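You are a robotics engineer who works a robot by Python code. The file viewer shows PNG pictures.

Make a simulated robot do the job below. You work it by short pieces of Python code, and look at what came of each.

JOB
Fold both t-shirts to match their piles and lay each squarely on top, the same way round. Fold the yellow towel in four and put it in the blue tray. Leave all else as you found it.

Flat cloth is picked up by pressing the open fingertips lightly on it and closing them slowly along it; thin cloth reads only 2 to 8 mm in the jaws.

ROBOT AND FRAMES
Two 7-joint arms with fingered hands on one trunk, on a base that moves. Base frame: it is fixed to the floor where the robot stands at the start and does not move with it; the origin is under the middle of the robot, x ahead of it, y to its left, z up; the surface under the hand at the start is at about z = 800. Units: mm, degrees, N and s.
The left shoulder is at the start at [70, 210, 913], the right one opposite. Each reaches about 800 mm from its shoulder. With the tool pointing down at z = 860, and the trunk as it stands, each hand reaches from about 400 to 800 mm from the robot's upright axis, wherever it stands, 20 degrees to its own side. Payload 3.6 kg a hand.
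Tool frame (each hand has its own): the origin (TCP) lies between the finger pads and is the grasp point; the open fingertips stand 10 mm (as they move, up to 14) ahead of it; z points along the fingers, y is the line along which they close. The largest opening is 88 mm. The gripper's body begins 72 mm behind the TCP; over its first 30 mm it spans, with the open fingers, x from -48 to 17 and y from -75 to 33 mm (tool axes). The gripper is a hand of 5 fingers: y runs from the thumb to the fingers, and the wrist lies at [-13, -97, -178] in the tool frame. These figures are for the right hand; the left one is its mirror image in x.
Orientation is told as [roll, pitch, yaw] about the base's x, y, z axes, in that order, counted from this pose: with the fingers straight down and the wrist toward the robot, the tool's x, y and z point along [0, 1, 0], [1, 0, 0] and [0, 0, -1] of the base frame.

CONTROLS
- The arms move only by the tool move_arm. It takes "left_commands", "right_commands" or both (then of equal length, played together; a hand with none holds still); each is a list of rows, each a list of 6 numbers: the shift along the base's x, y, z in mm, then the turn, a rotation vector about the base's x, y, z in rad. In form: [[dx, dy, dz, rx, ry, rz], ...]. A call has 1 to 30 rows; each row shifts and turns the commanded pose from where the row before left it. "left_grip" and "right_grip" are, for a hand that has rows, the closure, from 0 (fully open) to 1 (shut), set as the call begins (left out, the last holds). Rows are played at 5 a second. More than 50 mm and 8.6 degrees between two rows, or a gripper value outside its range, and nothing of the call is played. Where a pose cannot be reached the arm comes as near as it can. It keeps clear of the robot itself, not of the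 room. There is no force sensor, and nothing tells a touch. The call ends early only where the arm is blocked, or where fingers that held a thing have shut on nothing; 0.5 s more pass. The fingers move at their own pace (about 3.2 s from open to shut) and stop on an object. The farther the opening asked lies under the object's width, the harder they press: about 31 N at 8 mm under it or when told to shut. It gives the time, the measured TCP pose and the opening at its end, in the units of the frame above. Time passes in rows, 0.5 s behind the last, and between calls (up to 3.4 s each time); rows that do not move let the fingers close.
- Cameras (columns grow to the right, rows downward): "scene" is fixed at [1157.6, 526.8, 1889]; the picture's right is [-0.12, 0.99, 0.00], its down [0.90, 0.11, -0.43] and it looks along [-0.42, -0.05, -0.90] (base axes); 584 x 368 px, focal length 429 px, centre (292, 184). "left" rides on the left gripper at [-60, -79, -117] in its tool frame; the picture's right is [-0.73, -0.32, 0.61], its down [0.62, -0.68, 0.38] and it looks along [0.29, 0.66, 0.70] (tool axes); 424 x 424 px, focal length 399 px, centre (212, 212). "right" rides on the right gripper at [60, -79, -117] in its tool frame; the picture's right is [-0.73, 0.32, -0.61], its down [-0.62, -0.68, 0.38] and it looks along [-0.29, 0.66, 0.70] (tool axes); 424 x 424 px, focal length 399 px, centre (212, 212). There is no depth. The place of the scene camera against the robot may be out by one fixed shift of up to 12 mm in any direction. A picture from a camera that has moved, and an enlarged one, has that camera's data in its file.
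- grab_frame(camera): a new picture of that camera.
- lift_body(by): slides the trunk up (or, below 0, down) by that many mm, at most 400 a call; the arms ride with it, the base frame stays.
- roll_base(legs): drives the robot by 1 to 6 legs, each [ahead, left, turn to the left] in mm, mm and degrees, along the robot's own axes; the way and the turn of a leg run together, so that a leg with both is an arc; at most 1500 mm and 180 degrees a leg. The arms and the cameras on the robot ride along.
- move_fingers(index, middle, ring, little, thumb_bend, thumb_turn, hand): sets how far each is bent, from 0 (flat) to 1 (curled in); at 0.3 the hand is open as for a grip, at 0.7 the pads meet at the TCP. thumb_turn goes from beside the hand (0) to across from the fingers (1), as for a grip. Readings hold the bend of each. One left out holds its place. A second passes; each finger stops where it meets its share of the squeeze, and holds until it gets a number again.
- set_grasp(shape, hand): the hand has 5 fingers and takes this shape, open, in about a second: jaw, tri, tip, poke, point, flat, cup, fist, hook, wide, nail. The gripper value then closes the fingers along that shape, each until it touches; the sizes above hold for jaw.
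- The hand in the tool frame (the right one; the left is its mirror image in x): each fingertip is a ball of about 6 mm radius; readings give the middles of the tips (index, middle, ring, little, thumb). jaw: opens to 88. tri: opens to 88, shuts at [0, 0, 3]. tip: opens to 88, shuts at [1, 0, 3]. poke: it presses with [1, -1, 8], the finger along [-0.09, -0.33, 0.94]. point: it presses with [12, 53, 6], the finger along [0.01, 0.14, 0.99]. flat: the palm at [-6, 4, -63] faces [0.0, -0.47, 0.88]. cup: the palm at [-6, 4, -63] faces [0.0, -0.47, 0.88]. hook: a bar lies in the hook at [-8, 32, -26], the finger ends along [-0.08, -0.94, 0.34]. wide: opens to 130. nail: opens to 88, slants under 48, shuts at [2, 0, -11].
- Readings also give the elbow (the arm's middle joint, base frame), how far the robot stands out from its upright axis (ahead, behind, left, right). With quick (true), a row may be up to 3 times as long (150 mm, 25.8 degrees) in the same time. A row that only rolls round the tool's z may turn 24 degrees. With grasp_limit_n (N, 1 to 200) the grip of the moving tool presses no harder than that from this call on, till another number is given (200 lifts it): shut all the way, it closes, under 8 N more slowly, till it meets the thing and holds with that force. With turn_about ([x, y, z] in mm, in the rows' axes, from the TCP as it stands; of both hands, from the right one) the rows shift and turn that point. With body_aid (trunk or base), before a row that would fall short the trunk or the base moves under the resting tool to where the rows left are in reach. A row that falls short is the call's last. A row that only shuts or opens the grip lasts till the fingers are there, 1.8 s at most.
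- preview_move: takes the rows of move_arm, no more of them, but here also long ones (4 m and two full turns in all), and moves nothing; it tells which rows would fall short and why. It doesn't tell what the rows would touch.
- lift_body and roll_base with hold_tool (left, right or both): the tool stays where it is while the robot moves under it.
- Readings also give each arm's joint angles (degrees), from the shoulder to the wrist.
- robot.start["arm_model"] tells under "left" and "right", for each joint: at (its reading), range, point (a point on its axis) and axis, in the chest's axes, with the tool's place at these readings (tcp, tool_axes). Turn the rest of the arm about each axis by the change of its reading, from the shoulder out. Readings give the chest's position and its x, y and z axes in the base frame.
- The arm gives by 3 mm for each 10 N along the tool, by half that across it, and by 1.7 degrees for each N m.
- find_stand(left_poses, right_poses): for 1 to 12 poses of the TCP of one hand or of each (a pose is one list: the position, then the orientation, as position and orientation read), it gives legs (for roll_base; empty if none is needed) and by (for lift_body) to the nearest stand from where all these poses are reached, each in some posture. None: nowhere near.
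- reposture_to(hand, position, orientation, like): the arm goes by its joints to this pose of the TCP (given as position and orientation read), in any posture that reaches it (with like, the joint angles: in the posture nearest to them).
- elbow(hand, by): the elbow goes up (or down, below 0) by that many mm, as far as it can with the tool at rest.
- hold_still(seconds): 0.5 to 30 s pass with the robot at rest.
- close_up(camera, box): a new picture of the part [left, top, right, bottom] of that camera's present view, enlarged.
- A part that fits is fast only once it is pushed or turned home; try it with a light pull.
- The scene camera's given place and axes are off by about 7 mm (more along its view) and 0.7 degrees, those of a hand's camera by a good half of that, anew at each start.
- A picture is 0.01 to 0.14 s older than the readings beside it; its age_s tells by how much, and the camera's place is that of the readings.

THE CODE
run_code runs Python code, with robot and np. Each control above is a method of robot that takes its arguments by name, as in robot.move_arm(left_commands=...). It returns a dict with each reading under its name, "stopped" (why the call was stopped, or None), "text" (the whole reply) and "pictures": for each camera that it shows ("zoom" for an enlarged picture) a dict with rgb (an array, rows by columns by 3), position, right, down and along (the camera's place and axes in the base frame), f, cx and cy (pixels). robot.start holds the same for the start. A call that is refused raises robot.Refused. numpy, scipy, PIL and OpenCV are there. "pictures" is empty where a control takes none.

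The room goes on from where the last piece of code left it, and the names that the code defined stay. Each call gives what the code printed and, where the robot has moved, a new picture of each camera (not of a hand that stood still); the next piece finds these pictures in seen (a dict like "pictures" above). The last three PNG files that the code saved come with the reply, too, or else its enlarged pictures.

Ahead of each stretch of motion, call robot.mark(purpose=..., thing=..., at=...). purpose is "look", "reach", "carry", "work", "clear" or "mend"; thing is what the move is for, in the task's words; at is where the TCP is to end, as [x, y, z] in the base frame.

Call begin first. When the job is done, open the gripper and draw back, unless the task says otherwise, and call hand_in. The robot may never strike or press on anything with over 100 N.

Request:
begin()

```text
The code runs in /workdir/runs/start0.
time_s: 0.0
left_position: [542.0, 237.4, 1018.2]
left_orientation: [0.1, 0.1, 0.0]
left_opening: 87.8
left_shape: jaw
left_bend: [0.3, 0.3, 0.3, 0.3, 0.3, 0.97]
left_fingertips: [[-5.2, 49.3, 2.3], [9.3, 50.0, 2.7], [23.2, 50.3, -0.7], [35.6, 47.6, -15.8], [-0.3, -49.8, 0.7]]
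left_joint angles: [151.8, 41.5, -127.3, 88.0, 110.0, -71.5, 37.2]
left_elbow: [201.0, 396.1, 1120.0]
right_position: [543.1, -167.4, 974.8]
right_orientation: [0.0, 0.1, 0.0]
right_opening: 87.6
right_shape: jaw
right_bend: [0.3, 0.3, 0.3, 0.3, 0.3, 0.97]
right_fingertips: [[4.6, 48.0, 2.1], [-9.3, 50.1, 3.5], [-22.9, 50.3, 0.3], [-35.7, 48.1, -16.8], [-0.5, -50.0, 1.1]]
right_joint angles: [145.8, 37.1, -122.6, 95.4, 103.8, -68.4, 51.3]
right_elbow: [229.0, -376.0, 1118.0]
trunk travel left (down, up): [-448.0, 492.0]
robot x, y, heading: [-2.4, -1.0, 0.3]
stands out: [610.0, 270.0, 480.0, 450.0]
chest position: [2.4, 0.2, 912.4]
chest axes: [[1.0, 0.0, -0.0026], [0.0, 1.0, -0.0002], [0.0026, 0.0002, 1.0]]
at 0 s; pictures: scene, right, left
```

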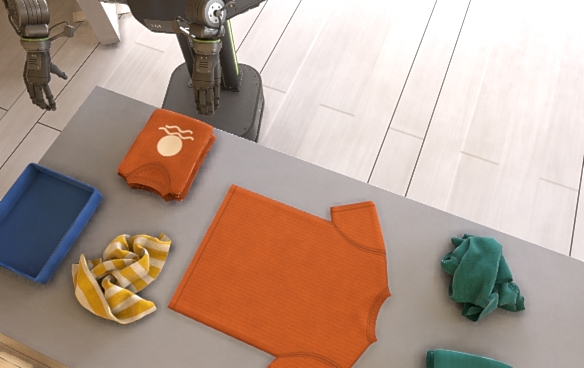

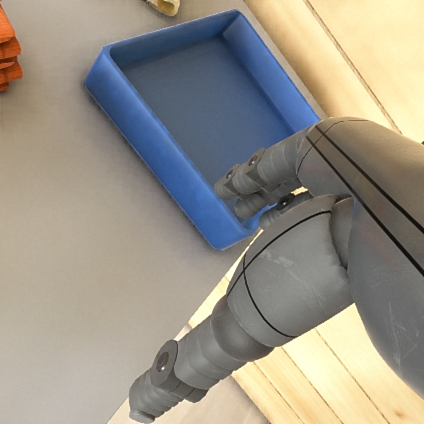

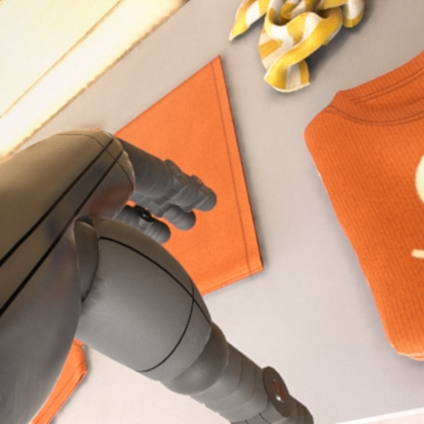

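```python
import numpy as np, cv2, json
from PIL import Image
print(robot.start.keys())
for k,v in robot.start['pictures'].items():
    print(k,{a:(b if a!='rgb' else b.shape) for a,b in v.items()})
print(robot.start['arm_model'])
print(robot.start['text'])
print([m for m in dir(robot) if not m.startswith('_')])
r=robot.grab_frame(camera='scene')
p=r['pictures']['scene']
Image.fromarray(p['rgb']).resize((584*3,368*3),Image.LANCZOS).save('s.png')
```

```text
dict_keys(['stopped', 'text', 'time_s', 'left_position', 'left_orientation', 'left_opening', 'left_shape', 'left_bend', 'left_fingertips', 'left_joint angles', 'left_elbow', 'right_position', 'right_orientation', 'right_opening', 'right_shape', 'right_bend', 'right_fingertips', 'right_joint angles', 'right_elbow', 'trunk travel left (down, up)', 'robot x, y, heading', 'stands out', 'chest position', 'chest axes', 'pictures', 'arm_model'])
scene {'position': array([1157.6,  526.8, 1889. ]), 'right': array([-0.1213,  0.9926,  0.    ]), 'down': array([ 0.897 ,  0.1096, -0.4282]), 'along': array([-0.425 , -0.0519, -0.9037]), 'f': 428.9, 'cx': 292.0, 'cy': 184.0, 'age_s': 0.128, 'rgb': (368, 584, 3)}
right {'position': array([ 464.3, -107.5, 1093.3]), 'right': array([ 0.3236, -0.7248,  0.6081]), 'down': array([-0.6819, -0.6243, -0.3813]), 'along': array([ 0.6559, -0.2913, -0.6963]), 'f': 398.8, 'cx': 212.0, 'cy': 212.0, 'age_s': 0.13, 'rgb': (424, 424, 3)}
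left {'position': array([ 463.1,  177.2, 1136.4]), 'right': array([-0.3236, -0.7264, -0.6063]), 'down': array([-0.6831,  0.6227, -0.3815]), 'along': array([ 0.6547,  0.2907, -0.6978]), 'f': 398.8, 'cx': 212.0, 'cy': 212.0, 'age_s': 0.12, 'rgb': (424, 424, 3)}
{'left': {'at': [151.79, 41.51, -127.3, 88.02, 109.97, -71.51, 37.15], 'range': [[-66.0, 170.0], [-23.0, 147.0], [-147.0, 147.0], [2.0, 144.0], [-164.0, 164.0], [-81.0, 81.0], [-172.0, 172.0]], 'point': [[67.6, 142.2, 0.3], [67.6, 210.1, 0.4], [100.1, 271.1, 61.2], [198.5, 396.1, 208.3], [282.0, 362.6, 246.3], [439.3, 249.2, 286.4], [472.6, 249.3, 242.6]], 'axis': [[0.0, -1.0, -0.0002], [-0.8824, -0.0001, 0.4705], [-0.3523, -0.6627, -0.6609], [0.513, 0.4539, -0.7286], [-0.7945, 0.5724, -0.2028], [-0.4807, -0.7969, -0.366], [-0.604, -0.0018, 0.797]], 'slides': [False, False, False, False, False, False, False], 'tcp': [536.7, 237.0, 108.9], 'tool_axes': [[-0.0008, 1.0, 0.0016], [1.0, 0.0008, 0.0027], [0.0027, 0.0016, -1.0]]}, 'right': {'at': [145.82, 37.09, -122.6, 95.38, 103.84, -68.35, 51.34], 'range': [[-66.0, 170.0], [-23.0, 147.0], [-147.0, 147.0], [2.0, 144.0], [-164.0, 164.0], [-81.0, 81.0], [-172.0, 172.0]], 'point': [[67.6, -142.5, 0.3], [67.6, -210.5, 0.3], [108.7, -266.0, 61.1], [225.9, -376.0, 206.5], [304.7, -324.0, 231.4], [440.5, -180.3, 242.7], [473.8, -180.3, 198.9]], 'axis': [[0.0, -1.0, -0.0002], [0.8288, 0.0001, -0.5596], [0.4464, -0.6032, 0.661], [-0.5164, 0.4296, 0.7408], [0.6857, 0.7256, 0.0573], [0.6216, -0.6248, 0.4726], [0.6049, -0.0004, -0.7963]], 'slides': [False, False, False, False, False, False, False], 'tcp': [538.1, -167.8, 65.3], 'tool_axes': [[0.0003, 1.0, -0.0003], [1.0, -0.0003, 0.0039], [0.0039, -0.0003, -1.0]]}}
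time_s: 0.0
left_position: [542.0, 237.4, 1018.2]
left_orientation: [0.1, 0.1, 0.0]
left_opening: 87.8
left_shape: jaw
left_bend: [0.3, 0.3, 0.3, 0.3, 0.3, 0.97]
left_fingertips: [[-5.2, 49.3, 2.3], [9.3, 50.0, 2.7], [23.2, 50.3, -0.7], [35.6, 47.6, -15.8], [-0.3, -49.8, 0.7]]
left_joint angles: [151.8, 41.5, -127.3, 88.0, 110.0, -71.5, 37.2]
left_elbow: [201.0, 396.1, 1120.0]
right_position: [543.1, -167.4, 974.8]
right_orientation: [0.0, 0.1, 0.0]
right_opening: 87.6
right_shape: jaw
right_bend: [0.3, 0.3, 0.3, 0.3, 0.3, 0.97]
right_fingertips: [[4.6, 48.0, 2.1], [-9.3, 50.1, 3.5], [-22.9, 50.3, 0.3], [-35.7, 48.1, -16.8], [-0.5, -50.0, 1.1]]
right_joint angles: [145.8, 37.1, -122.6, 95.4, 103.8, -68.4, 51.3]
right_elbow: [229.0, -376.0, 1118.0]
trunk travel left (down, up): [-448.0, 492.0]
robot x, y, heading: [-2.4, -1.0, 0.3]
stands out: [610.0, 270.0, 480.0, 450.0]
chest position: [2.4, 0.2, 912.4]
chest axes: [[1.0, 0.0, -0.0026], [0.0, 1.0, -0.0002], [0.0026, 0.0002, 1.0]]
['Refused', 'start']
at 0 s; pictures: s.png
```

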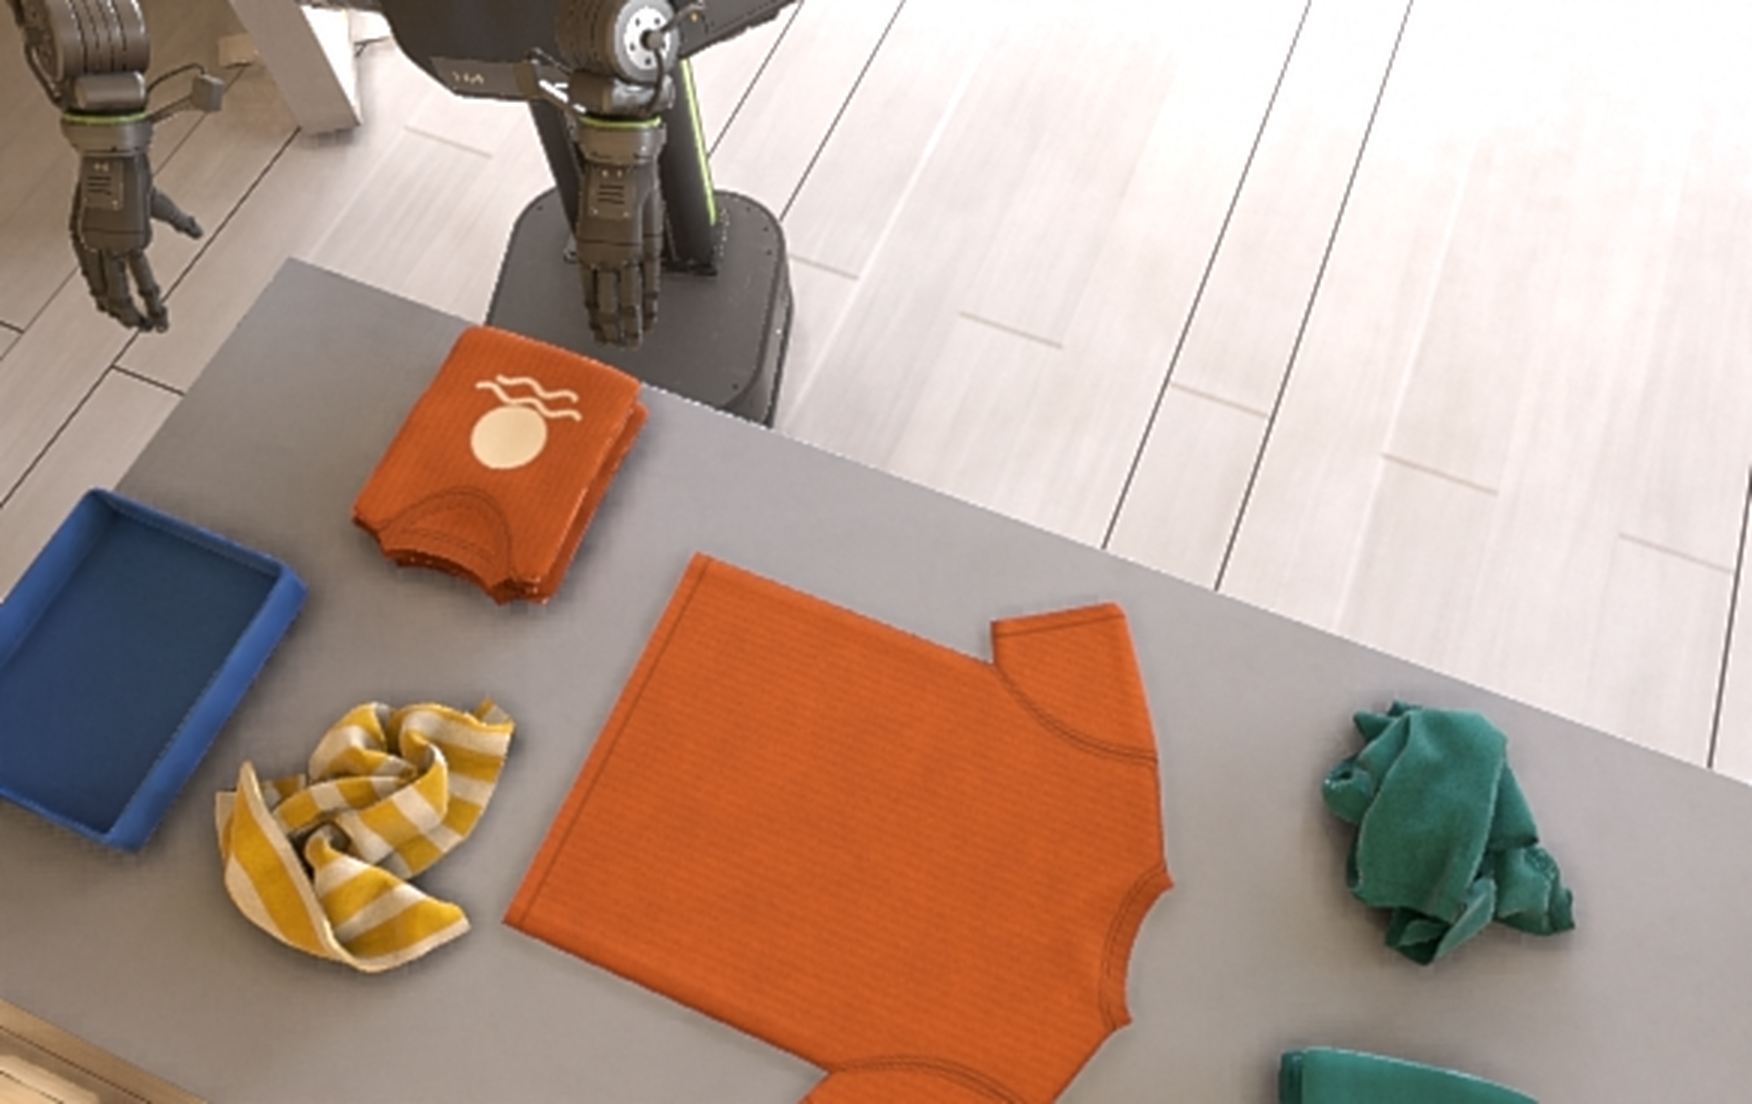

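```python
def ray(p,u,v):
    d=p['along']+p['right']*(u-p['cx'])/p['f']+p['down']*(v-p['cy'])/p['f']
    return d/np.linalg.norm(d)
def px2w(p,u,v,z=800):
    d=ray(p,u,v); t=(z-p['position'][2])/d[2]; return p['position']+t*d
def w2px(p,P):
    P=np.asarray(P,float); d=P-p['position']
    z=d@p['along']
    return np.stack([p['cx']+p['f']*(d@p['right'])/z, p['cy']+p['f']*(d@p['down'])/z],-1)
def ortho(p,x0,x1,y0,y1,z=800,s=1.0,grid=100,name=None):
    # picture: up = +x, left = +y (as the robot sees it)
    xs=np.arange(x1,x0,-1/s); ys=np.arange(y1,y0,-1/s)
    X,Y=np.meshgrid(xs,ys,indexing='ij')
    P=np.stack([X,Y,np.full_like(X,z)],-1)
    uv=w2px(p,P).astype(np.float32)
    dd=(P-p['position'])@p['along']
    uv[dd<=0]=-10
    im=cv2.remap(p['rgb'],uv[...,0]-0.5,uv[...,1]-0.5,cv2.INTER_CUBIC)
    im=np.ascontiguousarray(im)
    if grid:
        ov=im.copy()
        for x in range(int(np.ceil(x0/grid))*grid,int(x1)+1,grid):
            r=int(round((x1-x)*s)); cv2.line(ov,(0,r),(im.shape[1],r),(255,255,255),1)
        for y in range(int(np.ceil(y0/grid))*grid,int(y1)+1,grid):
            c=int(round((y1-y)*s)); cv2.line(ov,(c,0),(c,im.shape[0]),(255,255,255),1)
        im=cv2.addWeighted(ov,0.35,im,0.65,0)
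        for x in range(int(np.ceil(x0/grid))*grid,int(x1)+1,grid):
            r=int(round((x1-x)*s)); cv2.putText(im,str(x),(2,r-2),cv2.FONT_HERSHEY_SIMPLEX,0.45,(255,0,255),1,cv2.LINE_AA)
        for y in range(int(np.ceil(y0/grid))*grid,int(y1)+1,grid):
            c=int(round((y1-y)*s)); cv2.putText(im,str(y),(c+2,12),cv2.FONT_HERSHEY_SIMPLEX,0.45,(255,0,255),1,cv2.LINE_AA)
    if name: Image.fromarray(im).save(name)
    return im
S0=p
im=ortho(p,100,1350,-450,1450,s=0.9,name='o.png')
z=robot.close_up(camera='scene',box=[100,90,230,220])
print({a:(b if a!='rgb' else b.shape) for a,b in z['pictures']['zoom'].items()})
Image.fromarray(z['pictures']['zoom']['rgb']).save('z1.png')
z=robot.close_up(camera='scene',box=[400,220,560,368])
Image.fromarray(z['pictures']['zoom']['rgb']).save('z2.png')
```

```text
{'position': array([1157.6,  526.8, 1889. ]), 'right': array([-0.1213,  0.9926,  0.    ]), 'down': array([ 0.897 ,  0.1096, -0.4282]), 'along': array([-0.425 , -0.0519, -0.9037]), 'f': 1214.1, 'cx': 651.5, 'cy': 266.1, 'age_s': 0.128, 'rgb': (368, 584, 3)}
at 0 s; pictures: o.png, z1.png, z2.png
```

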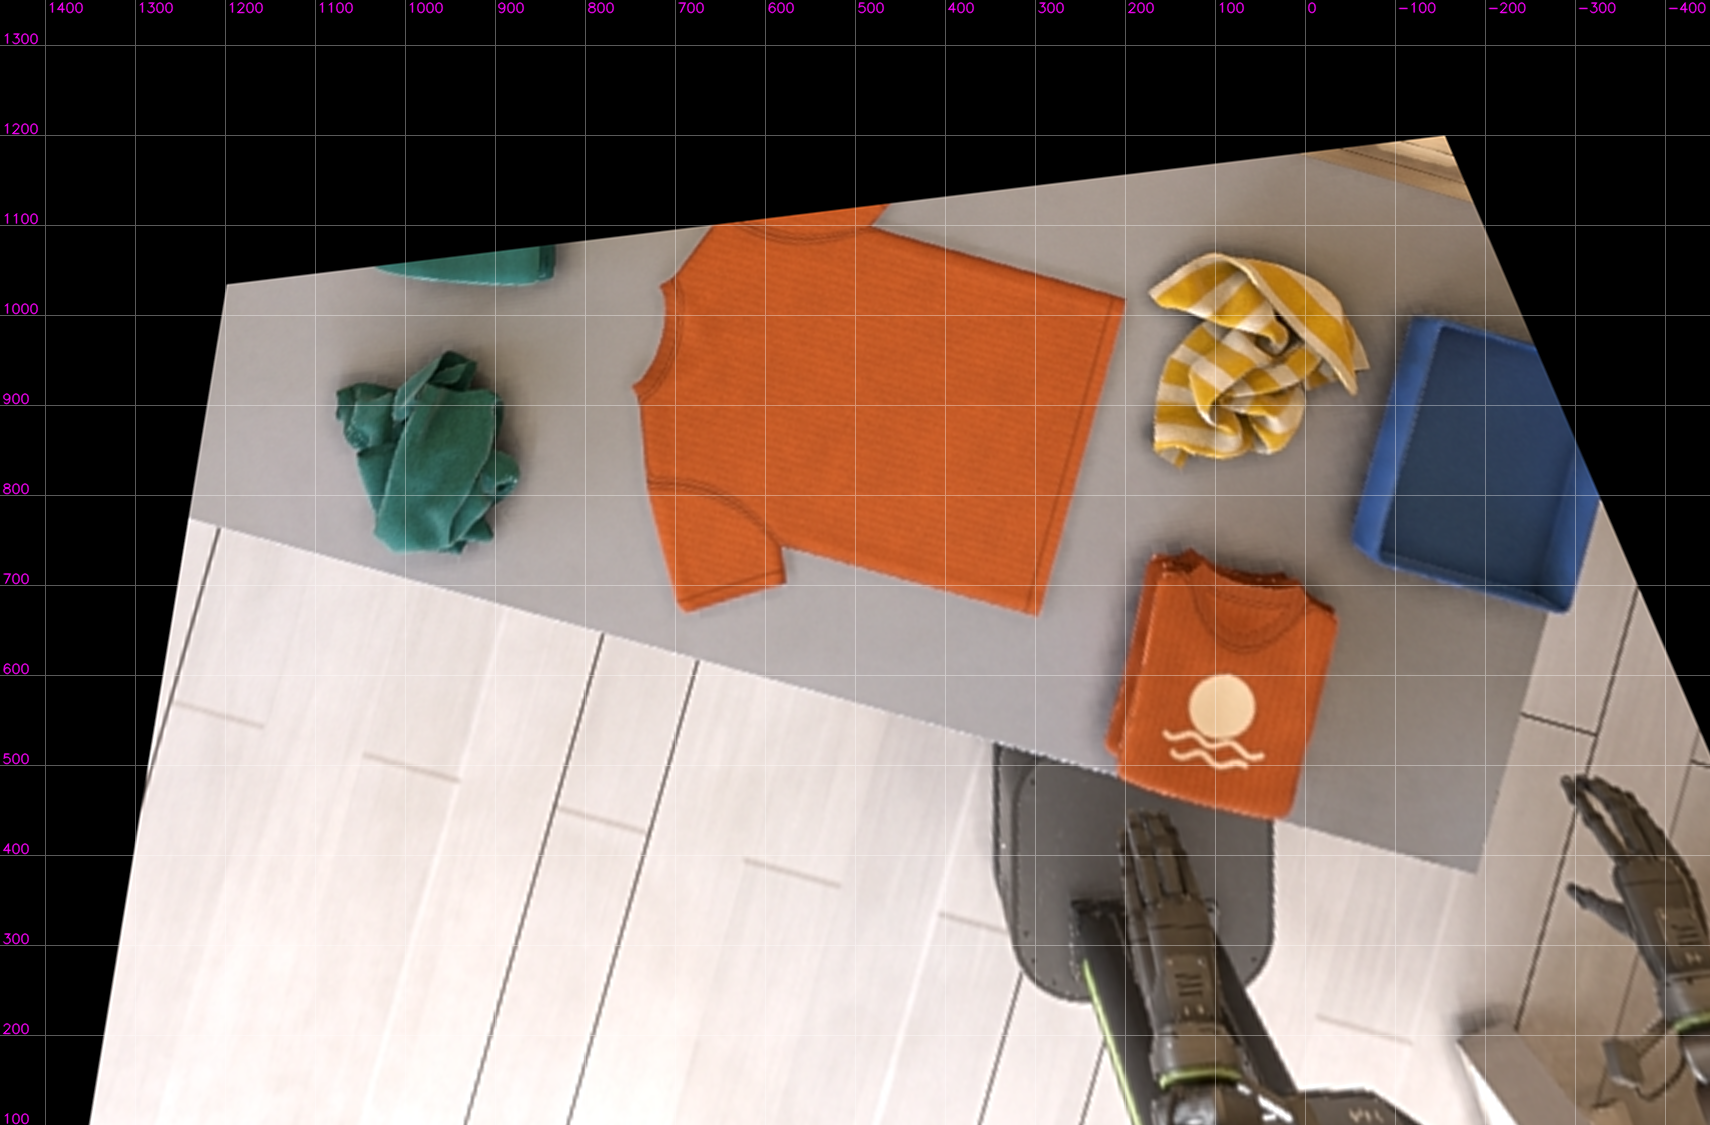

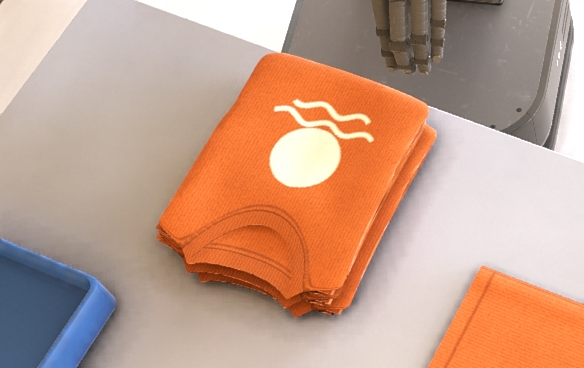

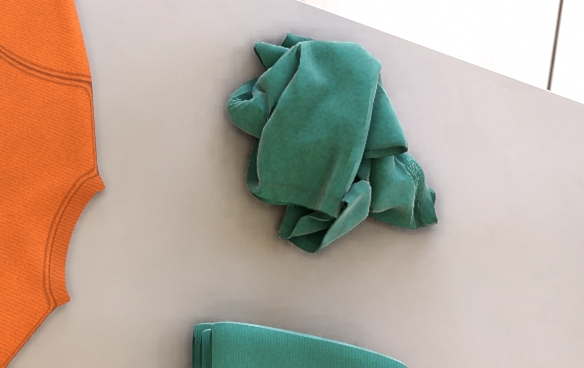

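```python
def zoom(cam,box,name=None,up=2):
    z=robot.close_up(camera=cam,box=[int(b) for b in box])['pictures']['zoom']
    if name:
        im=Image.fromarray(z['rgb']); im.resize((im.width*up,im.height*up),Image.LANCZOS).save(name)
    return z
z1=zoom('scene',[115,145,212,206],'z1.png')
z2=zoom('left',[274,40,424,190],'z2.png')
z3=zoom('right',[0,0,110,110],'z3.png')
```

```text
at 0 s; pictures: z1.png, z2.png, z3.png
```

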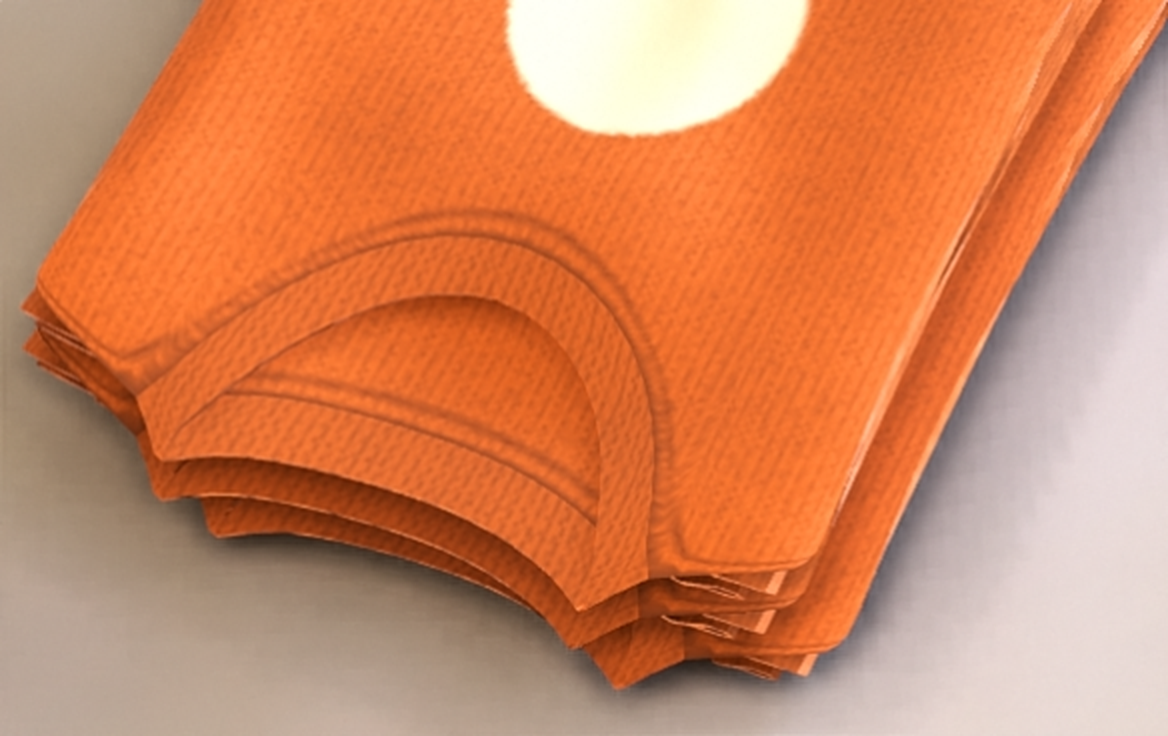

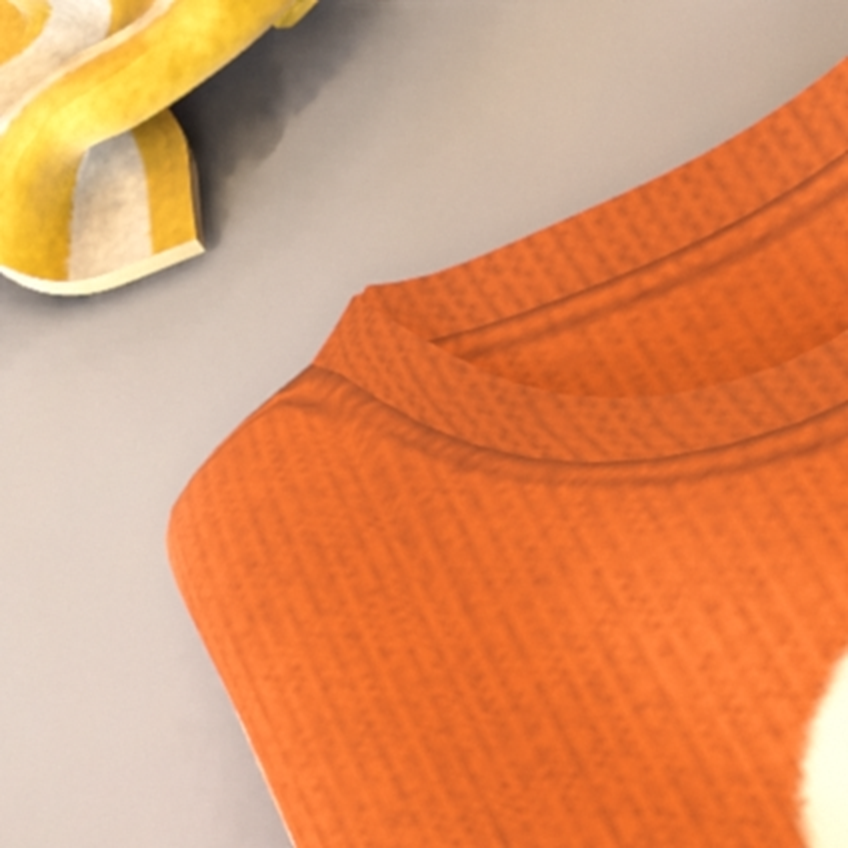

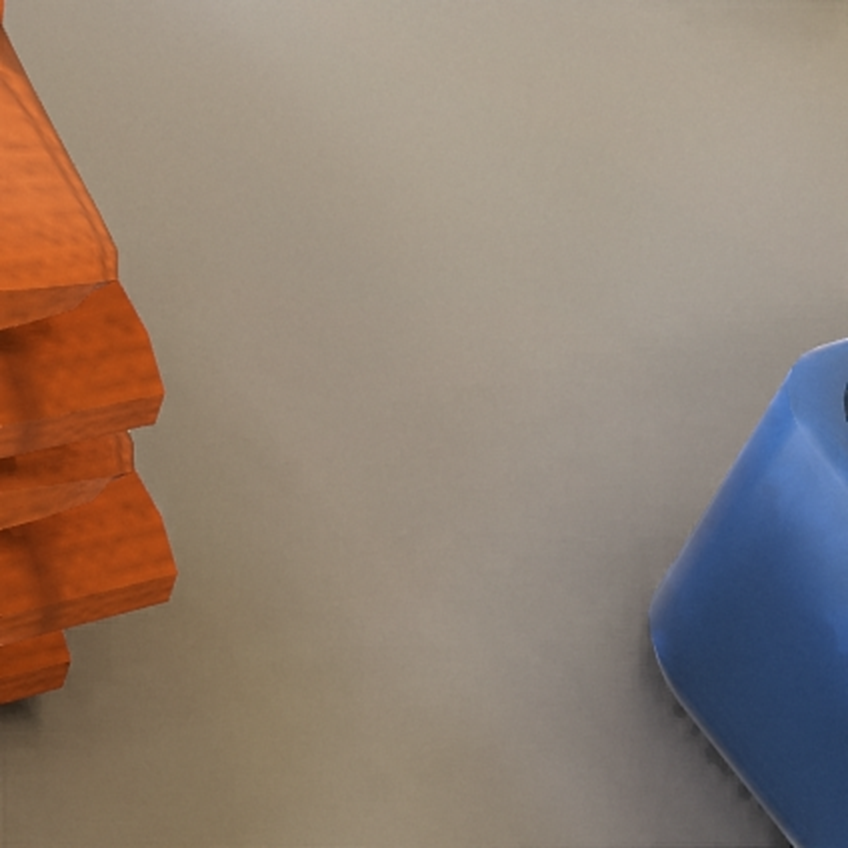

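```python
def tri(obs):
    A=np.zeros((3,3)); b=np.zeros(3)
    for p,u,v in obs:
        d=ray(p,u,v); M=np.eye(3)-np.outer(d,d); A+=M; b+=M@p['position']
    X=np.linalg.solve(A,b)
    res=[np.linalg.norm(np.cross(X-p['position'],ray(p,u,v))) for p,u,v in obs]
    return X.round(1),np.round(res,1)
L0=robot.grab_frame(camera='left')['pictures']['left']
R0=robot.grab_frame(camera='right')['pictures']['right']
Image.fromarray(L0['rgb']).resize((424*3,424*3),Image.LANCZOS).save('l.png')
Image.fromarray(R0['rgb']).resize((424*3,424*3),Image.LANCZOS).save('r.png')
```

```text
at 0 s; pictures: l.png, r.png
```

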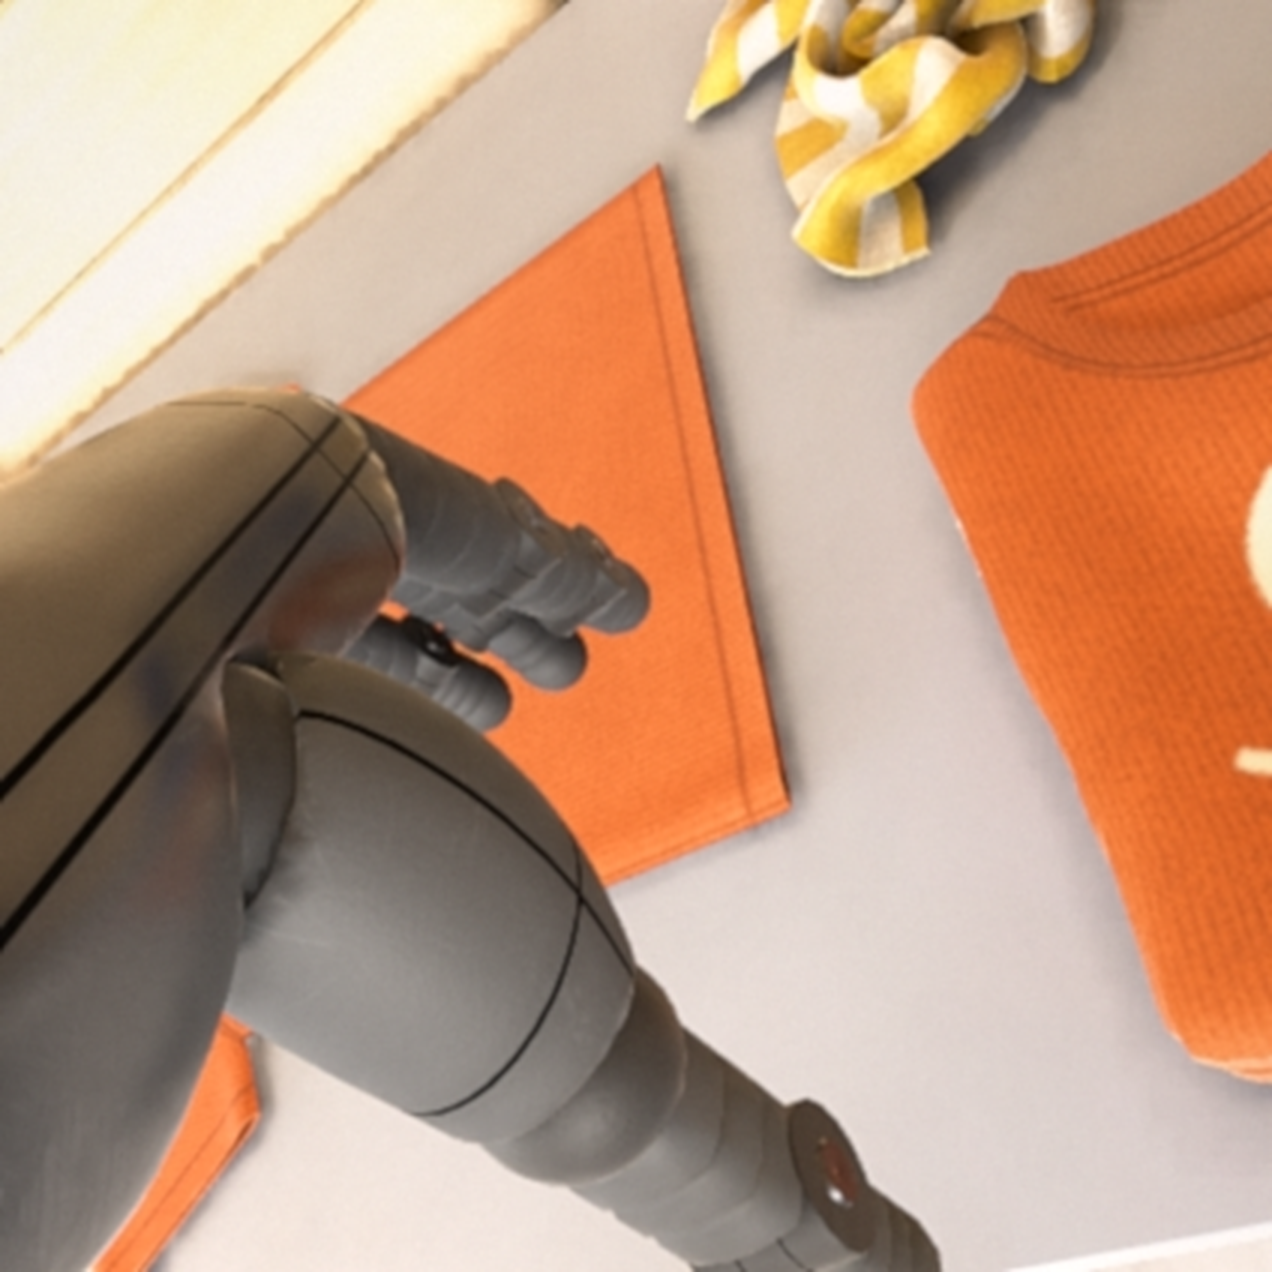

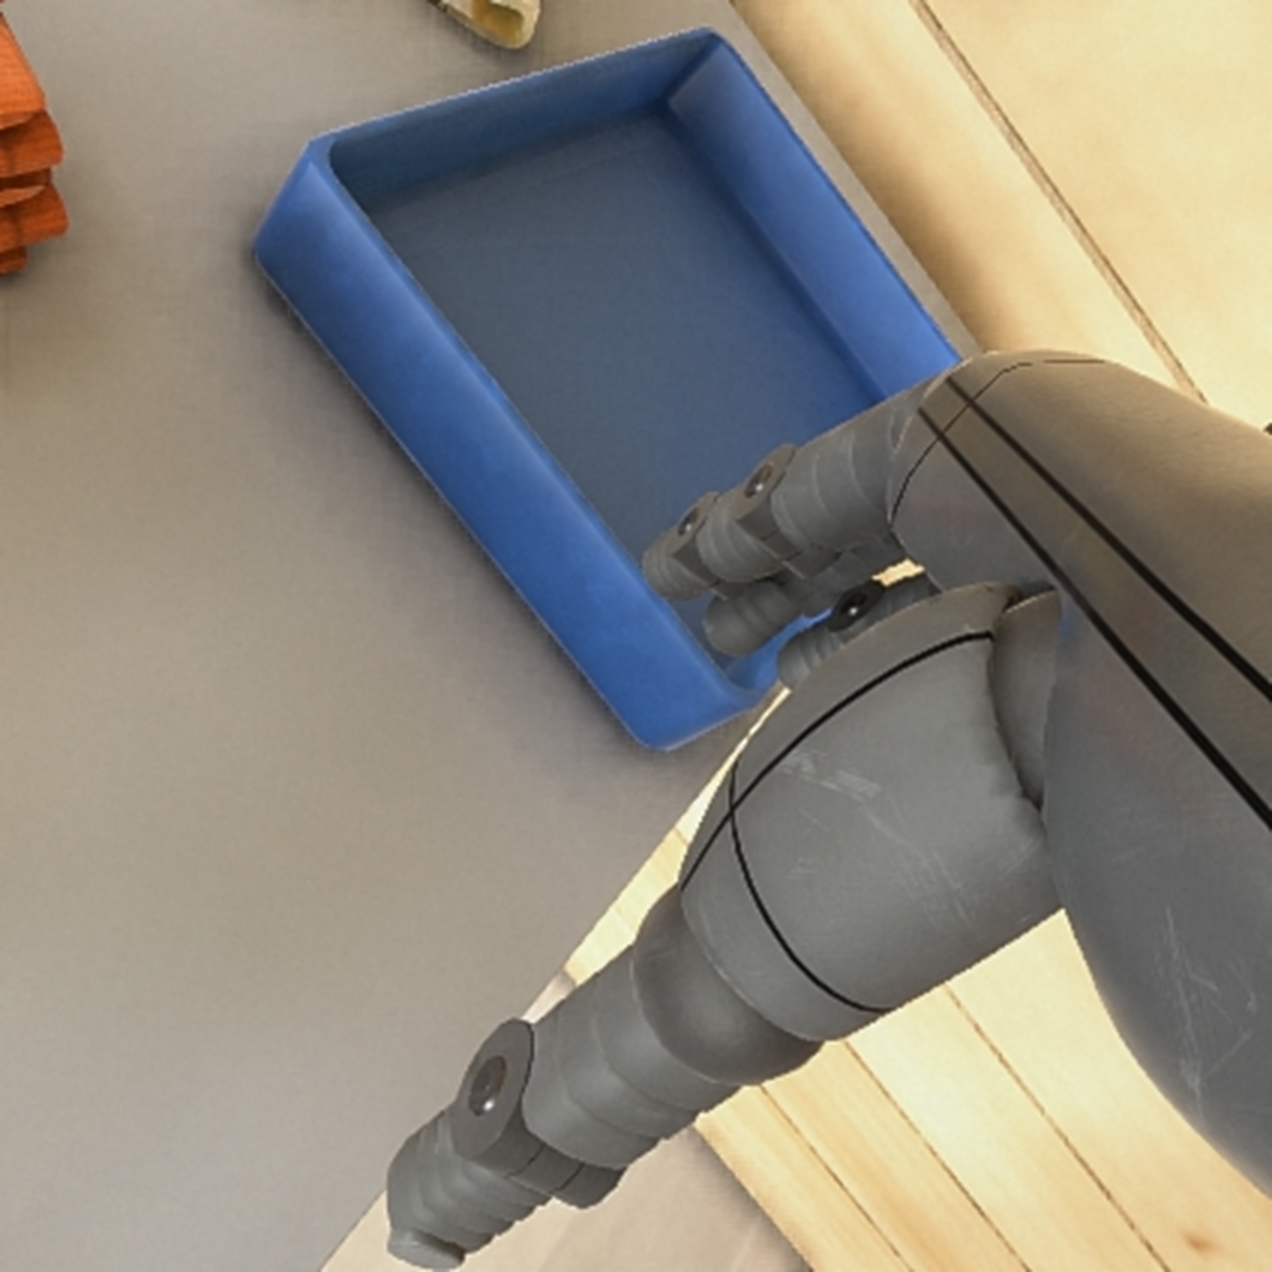

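```python
print('hem far',tri([(S0,503/3,918/3),(L0,659/3,163/3)]), px2w(S0,503/3,918/3,803), px2w(L0,659/3,163/3,803))
print('hem near',tri([(S0,697/3,552/3),(L0,790/3,805/3)]), px2w(S0,697/3,552/3,803), px2w(L0,790/3,805/3,803))
print('towel tip',tri([(S0,469/3,926/3),(L0,690/3,121/3)]))
print('sleeve',tri([(S0,992/3,622/3),(L0,260/3,1115/3)]))
print('pile collar L',tri([(z1,580/2,610/2),(z2,366/2,287/2)]))
print('pile collar L base',tri([(z1,648/2,580/2),(z2,314/2,364/2)]))
print('pile sh L',tri([(z1,812/2,556/2),(z2,172/2,515/2)]))
print('pile sh R',tri([(z1,38/2,283/2),(z3,116/2,280/2)]))
print('tray near-left rim',tri([(S0,285/3,565/3),(R0,318/3,143/3)]))
print('tray far-left rim',tri([(S0,108/3,843/3),(R0,710/3,30/3)]))
a=px2w(S0,291/3,257/3); b=px2w(S0,1751/3,785/3); print(a,b,np.degrees(np.arctan2(b[0]-a[0],b[1]-a[1])))
a=px2w(L0,1010/3,1270/3); b=px2w(L0,1271/3,1226/3); print(a,b,np.degrees(np.arctan2(b[0]-a[0],b[1]-a[1])))
for q in [(565,2),(0,490)]: print(px2w(L0,q[0]/3,q[1]/3))
for q in [(730,2),(960,340),(322,1270),(760,712)]: print(px2w(R0,q[0]/3,q[1]/3))
for q in [(0,1000),(208,1103),(291,257),(115,487)]: print(px2w(S0,q[0]/3,q[1]/3))
```

```text
hem far (array([1014.9,  197.3,  800.1]), array([1.9, 1.9])) [1014.96813835  200.13389674  803.        ] [1011.3044614   195.43239082  803.        ]
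hem near (array([668.9, 295.2, 803.1]), array([3.8, 3.8])) [667.14514113 298.48870491 803.        ] [670.65971895 291.78154307 803.        ]
towel tip (array([1024.2,  171.9,  799.1]), array([0.8, 0.8]))
sleeve (array([707. , 574.3, 800. ]), array([5.3, 5.3]))
pile collar L (array([743.8, 130.8, 849.4]), array([1.7, 1.7]))
pile collar L base (array([736. , 145. , 851.8]), array([1.5, 1.5]))
pile sh L (array([727.5, 178.8, 854.8]), array([3.2, 3.2]))
pile sh R (array([686.1,  -8. , 859.5]), array([4.1, 4.1]))
tray near-left rim (array([749. , -51.9, 857. ]), array([2.7, 2.7]))
tray far-left rim (array([1001.9, -117.9,  848.2]), array([0.1, 0.1]))
[ 379.56948747 -187.43400049  800.        ] [ 774.64945215 1240.35751995  800.        ] 15.467141113977906
[522.24437292 298.73257605 800.        ] [503.78836757 236.31658011 800.        ] -163.52739322016933
[1221.22491881  179.99925513  800.        ]
[1393.82839114  791.69016017  800.        ]
[1149.28005422 -118.9412033   800.        ]
[1076.17268987 -330.94002887  800.        ]
[ 522.41211097 -227.23777608  800.        ]
[ 752.52654369 -288.64656925  800.        ]
[1126.46228344 -186.42872104  800.        ]
[1179.73293878    5.59273828  800.        ]
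[ 379.56948747 -187.43400049  800.        ]
[ 665.52333449 -268.89264631  800.        ]
at 0 s; pictures: none, as the robot has not moved
```

```python
TH=np.radians(-15.5)
EU=np.array([np.cos(TH),np.sin(TH),0]); EV=np.array([-np.sin(TH),np.cos(TH),0]); EZ=np.array([0,0,1.])
def T2W(u,v,z=800): return u*EU+v*EV+z*EZ
def W2T(P): P=np.asarray(P,float); return np.stack([P@EU,P@EV,P[...,2]],-1)
def px2t(p,a,b,z=800): return W2T(px2w(p,a,b,z)).round(1)
def orthoT(p,u0,u1,v0,v1,z=800,s=1.0,grid=50,name=None,pts=()):
    us=u1-(np.arange(int((u1-u0)*s))+0.5)/s; vs=v1-(np.arange(int((v1-v0)*s))+0.5)/s
    U,V=np.meshgrid(us,vs,indexing='ij')
    P=U[...,None]*EU+V[...,None]*EV+z*EZ
    ps=p if isinstance(p,(list,tuple)) else [p]
    im=np.zeros(U.shape+(3,),np.uint8)
    for q in ps:
        uv=w2px(q,P).astype(np.float32)
        dd=(P-q['position'])@q['along']
        uv[dd<=0]=-10
        h,w=q['rgb'].shape[:2]
        ok=(uv[...,0]>1)&(uv[...,0]<w-1)&(uv[...,1]>1)&(uv[...,1]<h-1)
        t=cv2.remap(q['rgb'],uv[...,0]-0.5,uv[...,1]-0.5,cv2.INTER_CUBIC)
        im[ok]=t[ok]
    if grid:
        ov=im.copy()
        gu=range(int(np.ceil(u0/grid))*grid,int(u1)+1,grid); gv=range(int(np.ceil(v0/grid))*grid,int(v1)+1,grid)
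        for x in gu:
            r=int(round((u1-x)*s)); cv2.line(ov,(0,r),(im.shape[1],r),(255,255,255),1)
        for y in gv:
            c=int(round((v1-y)*s)); cv2.line(ov,(c,0),(c,im.shape[0]),(255,255,255),1)
        im=cv2.addWeighted(ov,0.3,im,0.7,0)
        for x in gu:
            r=int(round((u1-x)*s)); cv2.putText(im,str(x),(2,r-2),cv2.FONT_HERSHEY_SIMPLEX,0.42,(255,0,255),1,cv2.LINE_AA)
        for y in gv:
            c=int(round((v1-y)*s)); cv2.putText(im,str(y),(c+2,12),cv2.FONT_HERSHEY_SIMPLEX,0.42,(255,0,255),1,cv2.LINE_AA)
    for q in pts:
        cv2.circle(im,(int((v1-q[1])*s),int((u1-q[0])*s)),4,(0,0,255),1,cv2.LINE_AA)
    if name: Image.fromarray(im).save(name)
    return im
g1=zoom('scene',[420,225,550,327],'z1.png',up=3)
t1=zoom('scene',[50,226,190,330],'z2.png',up=3)
zp=zoom('scene',[85,100,250,205])
orthoT(zp,420,760,100,420,z=856,s=3,grid=20,name='o.png');
```

```text
at 0 s; pictures: z1.png, z2.png, o.png
```

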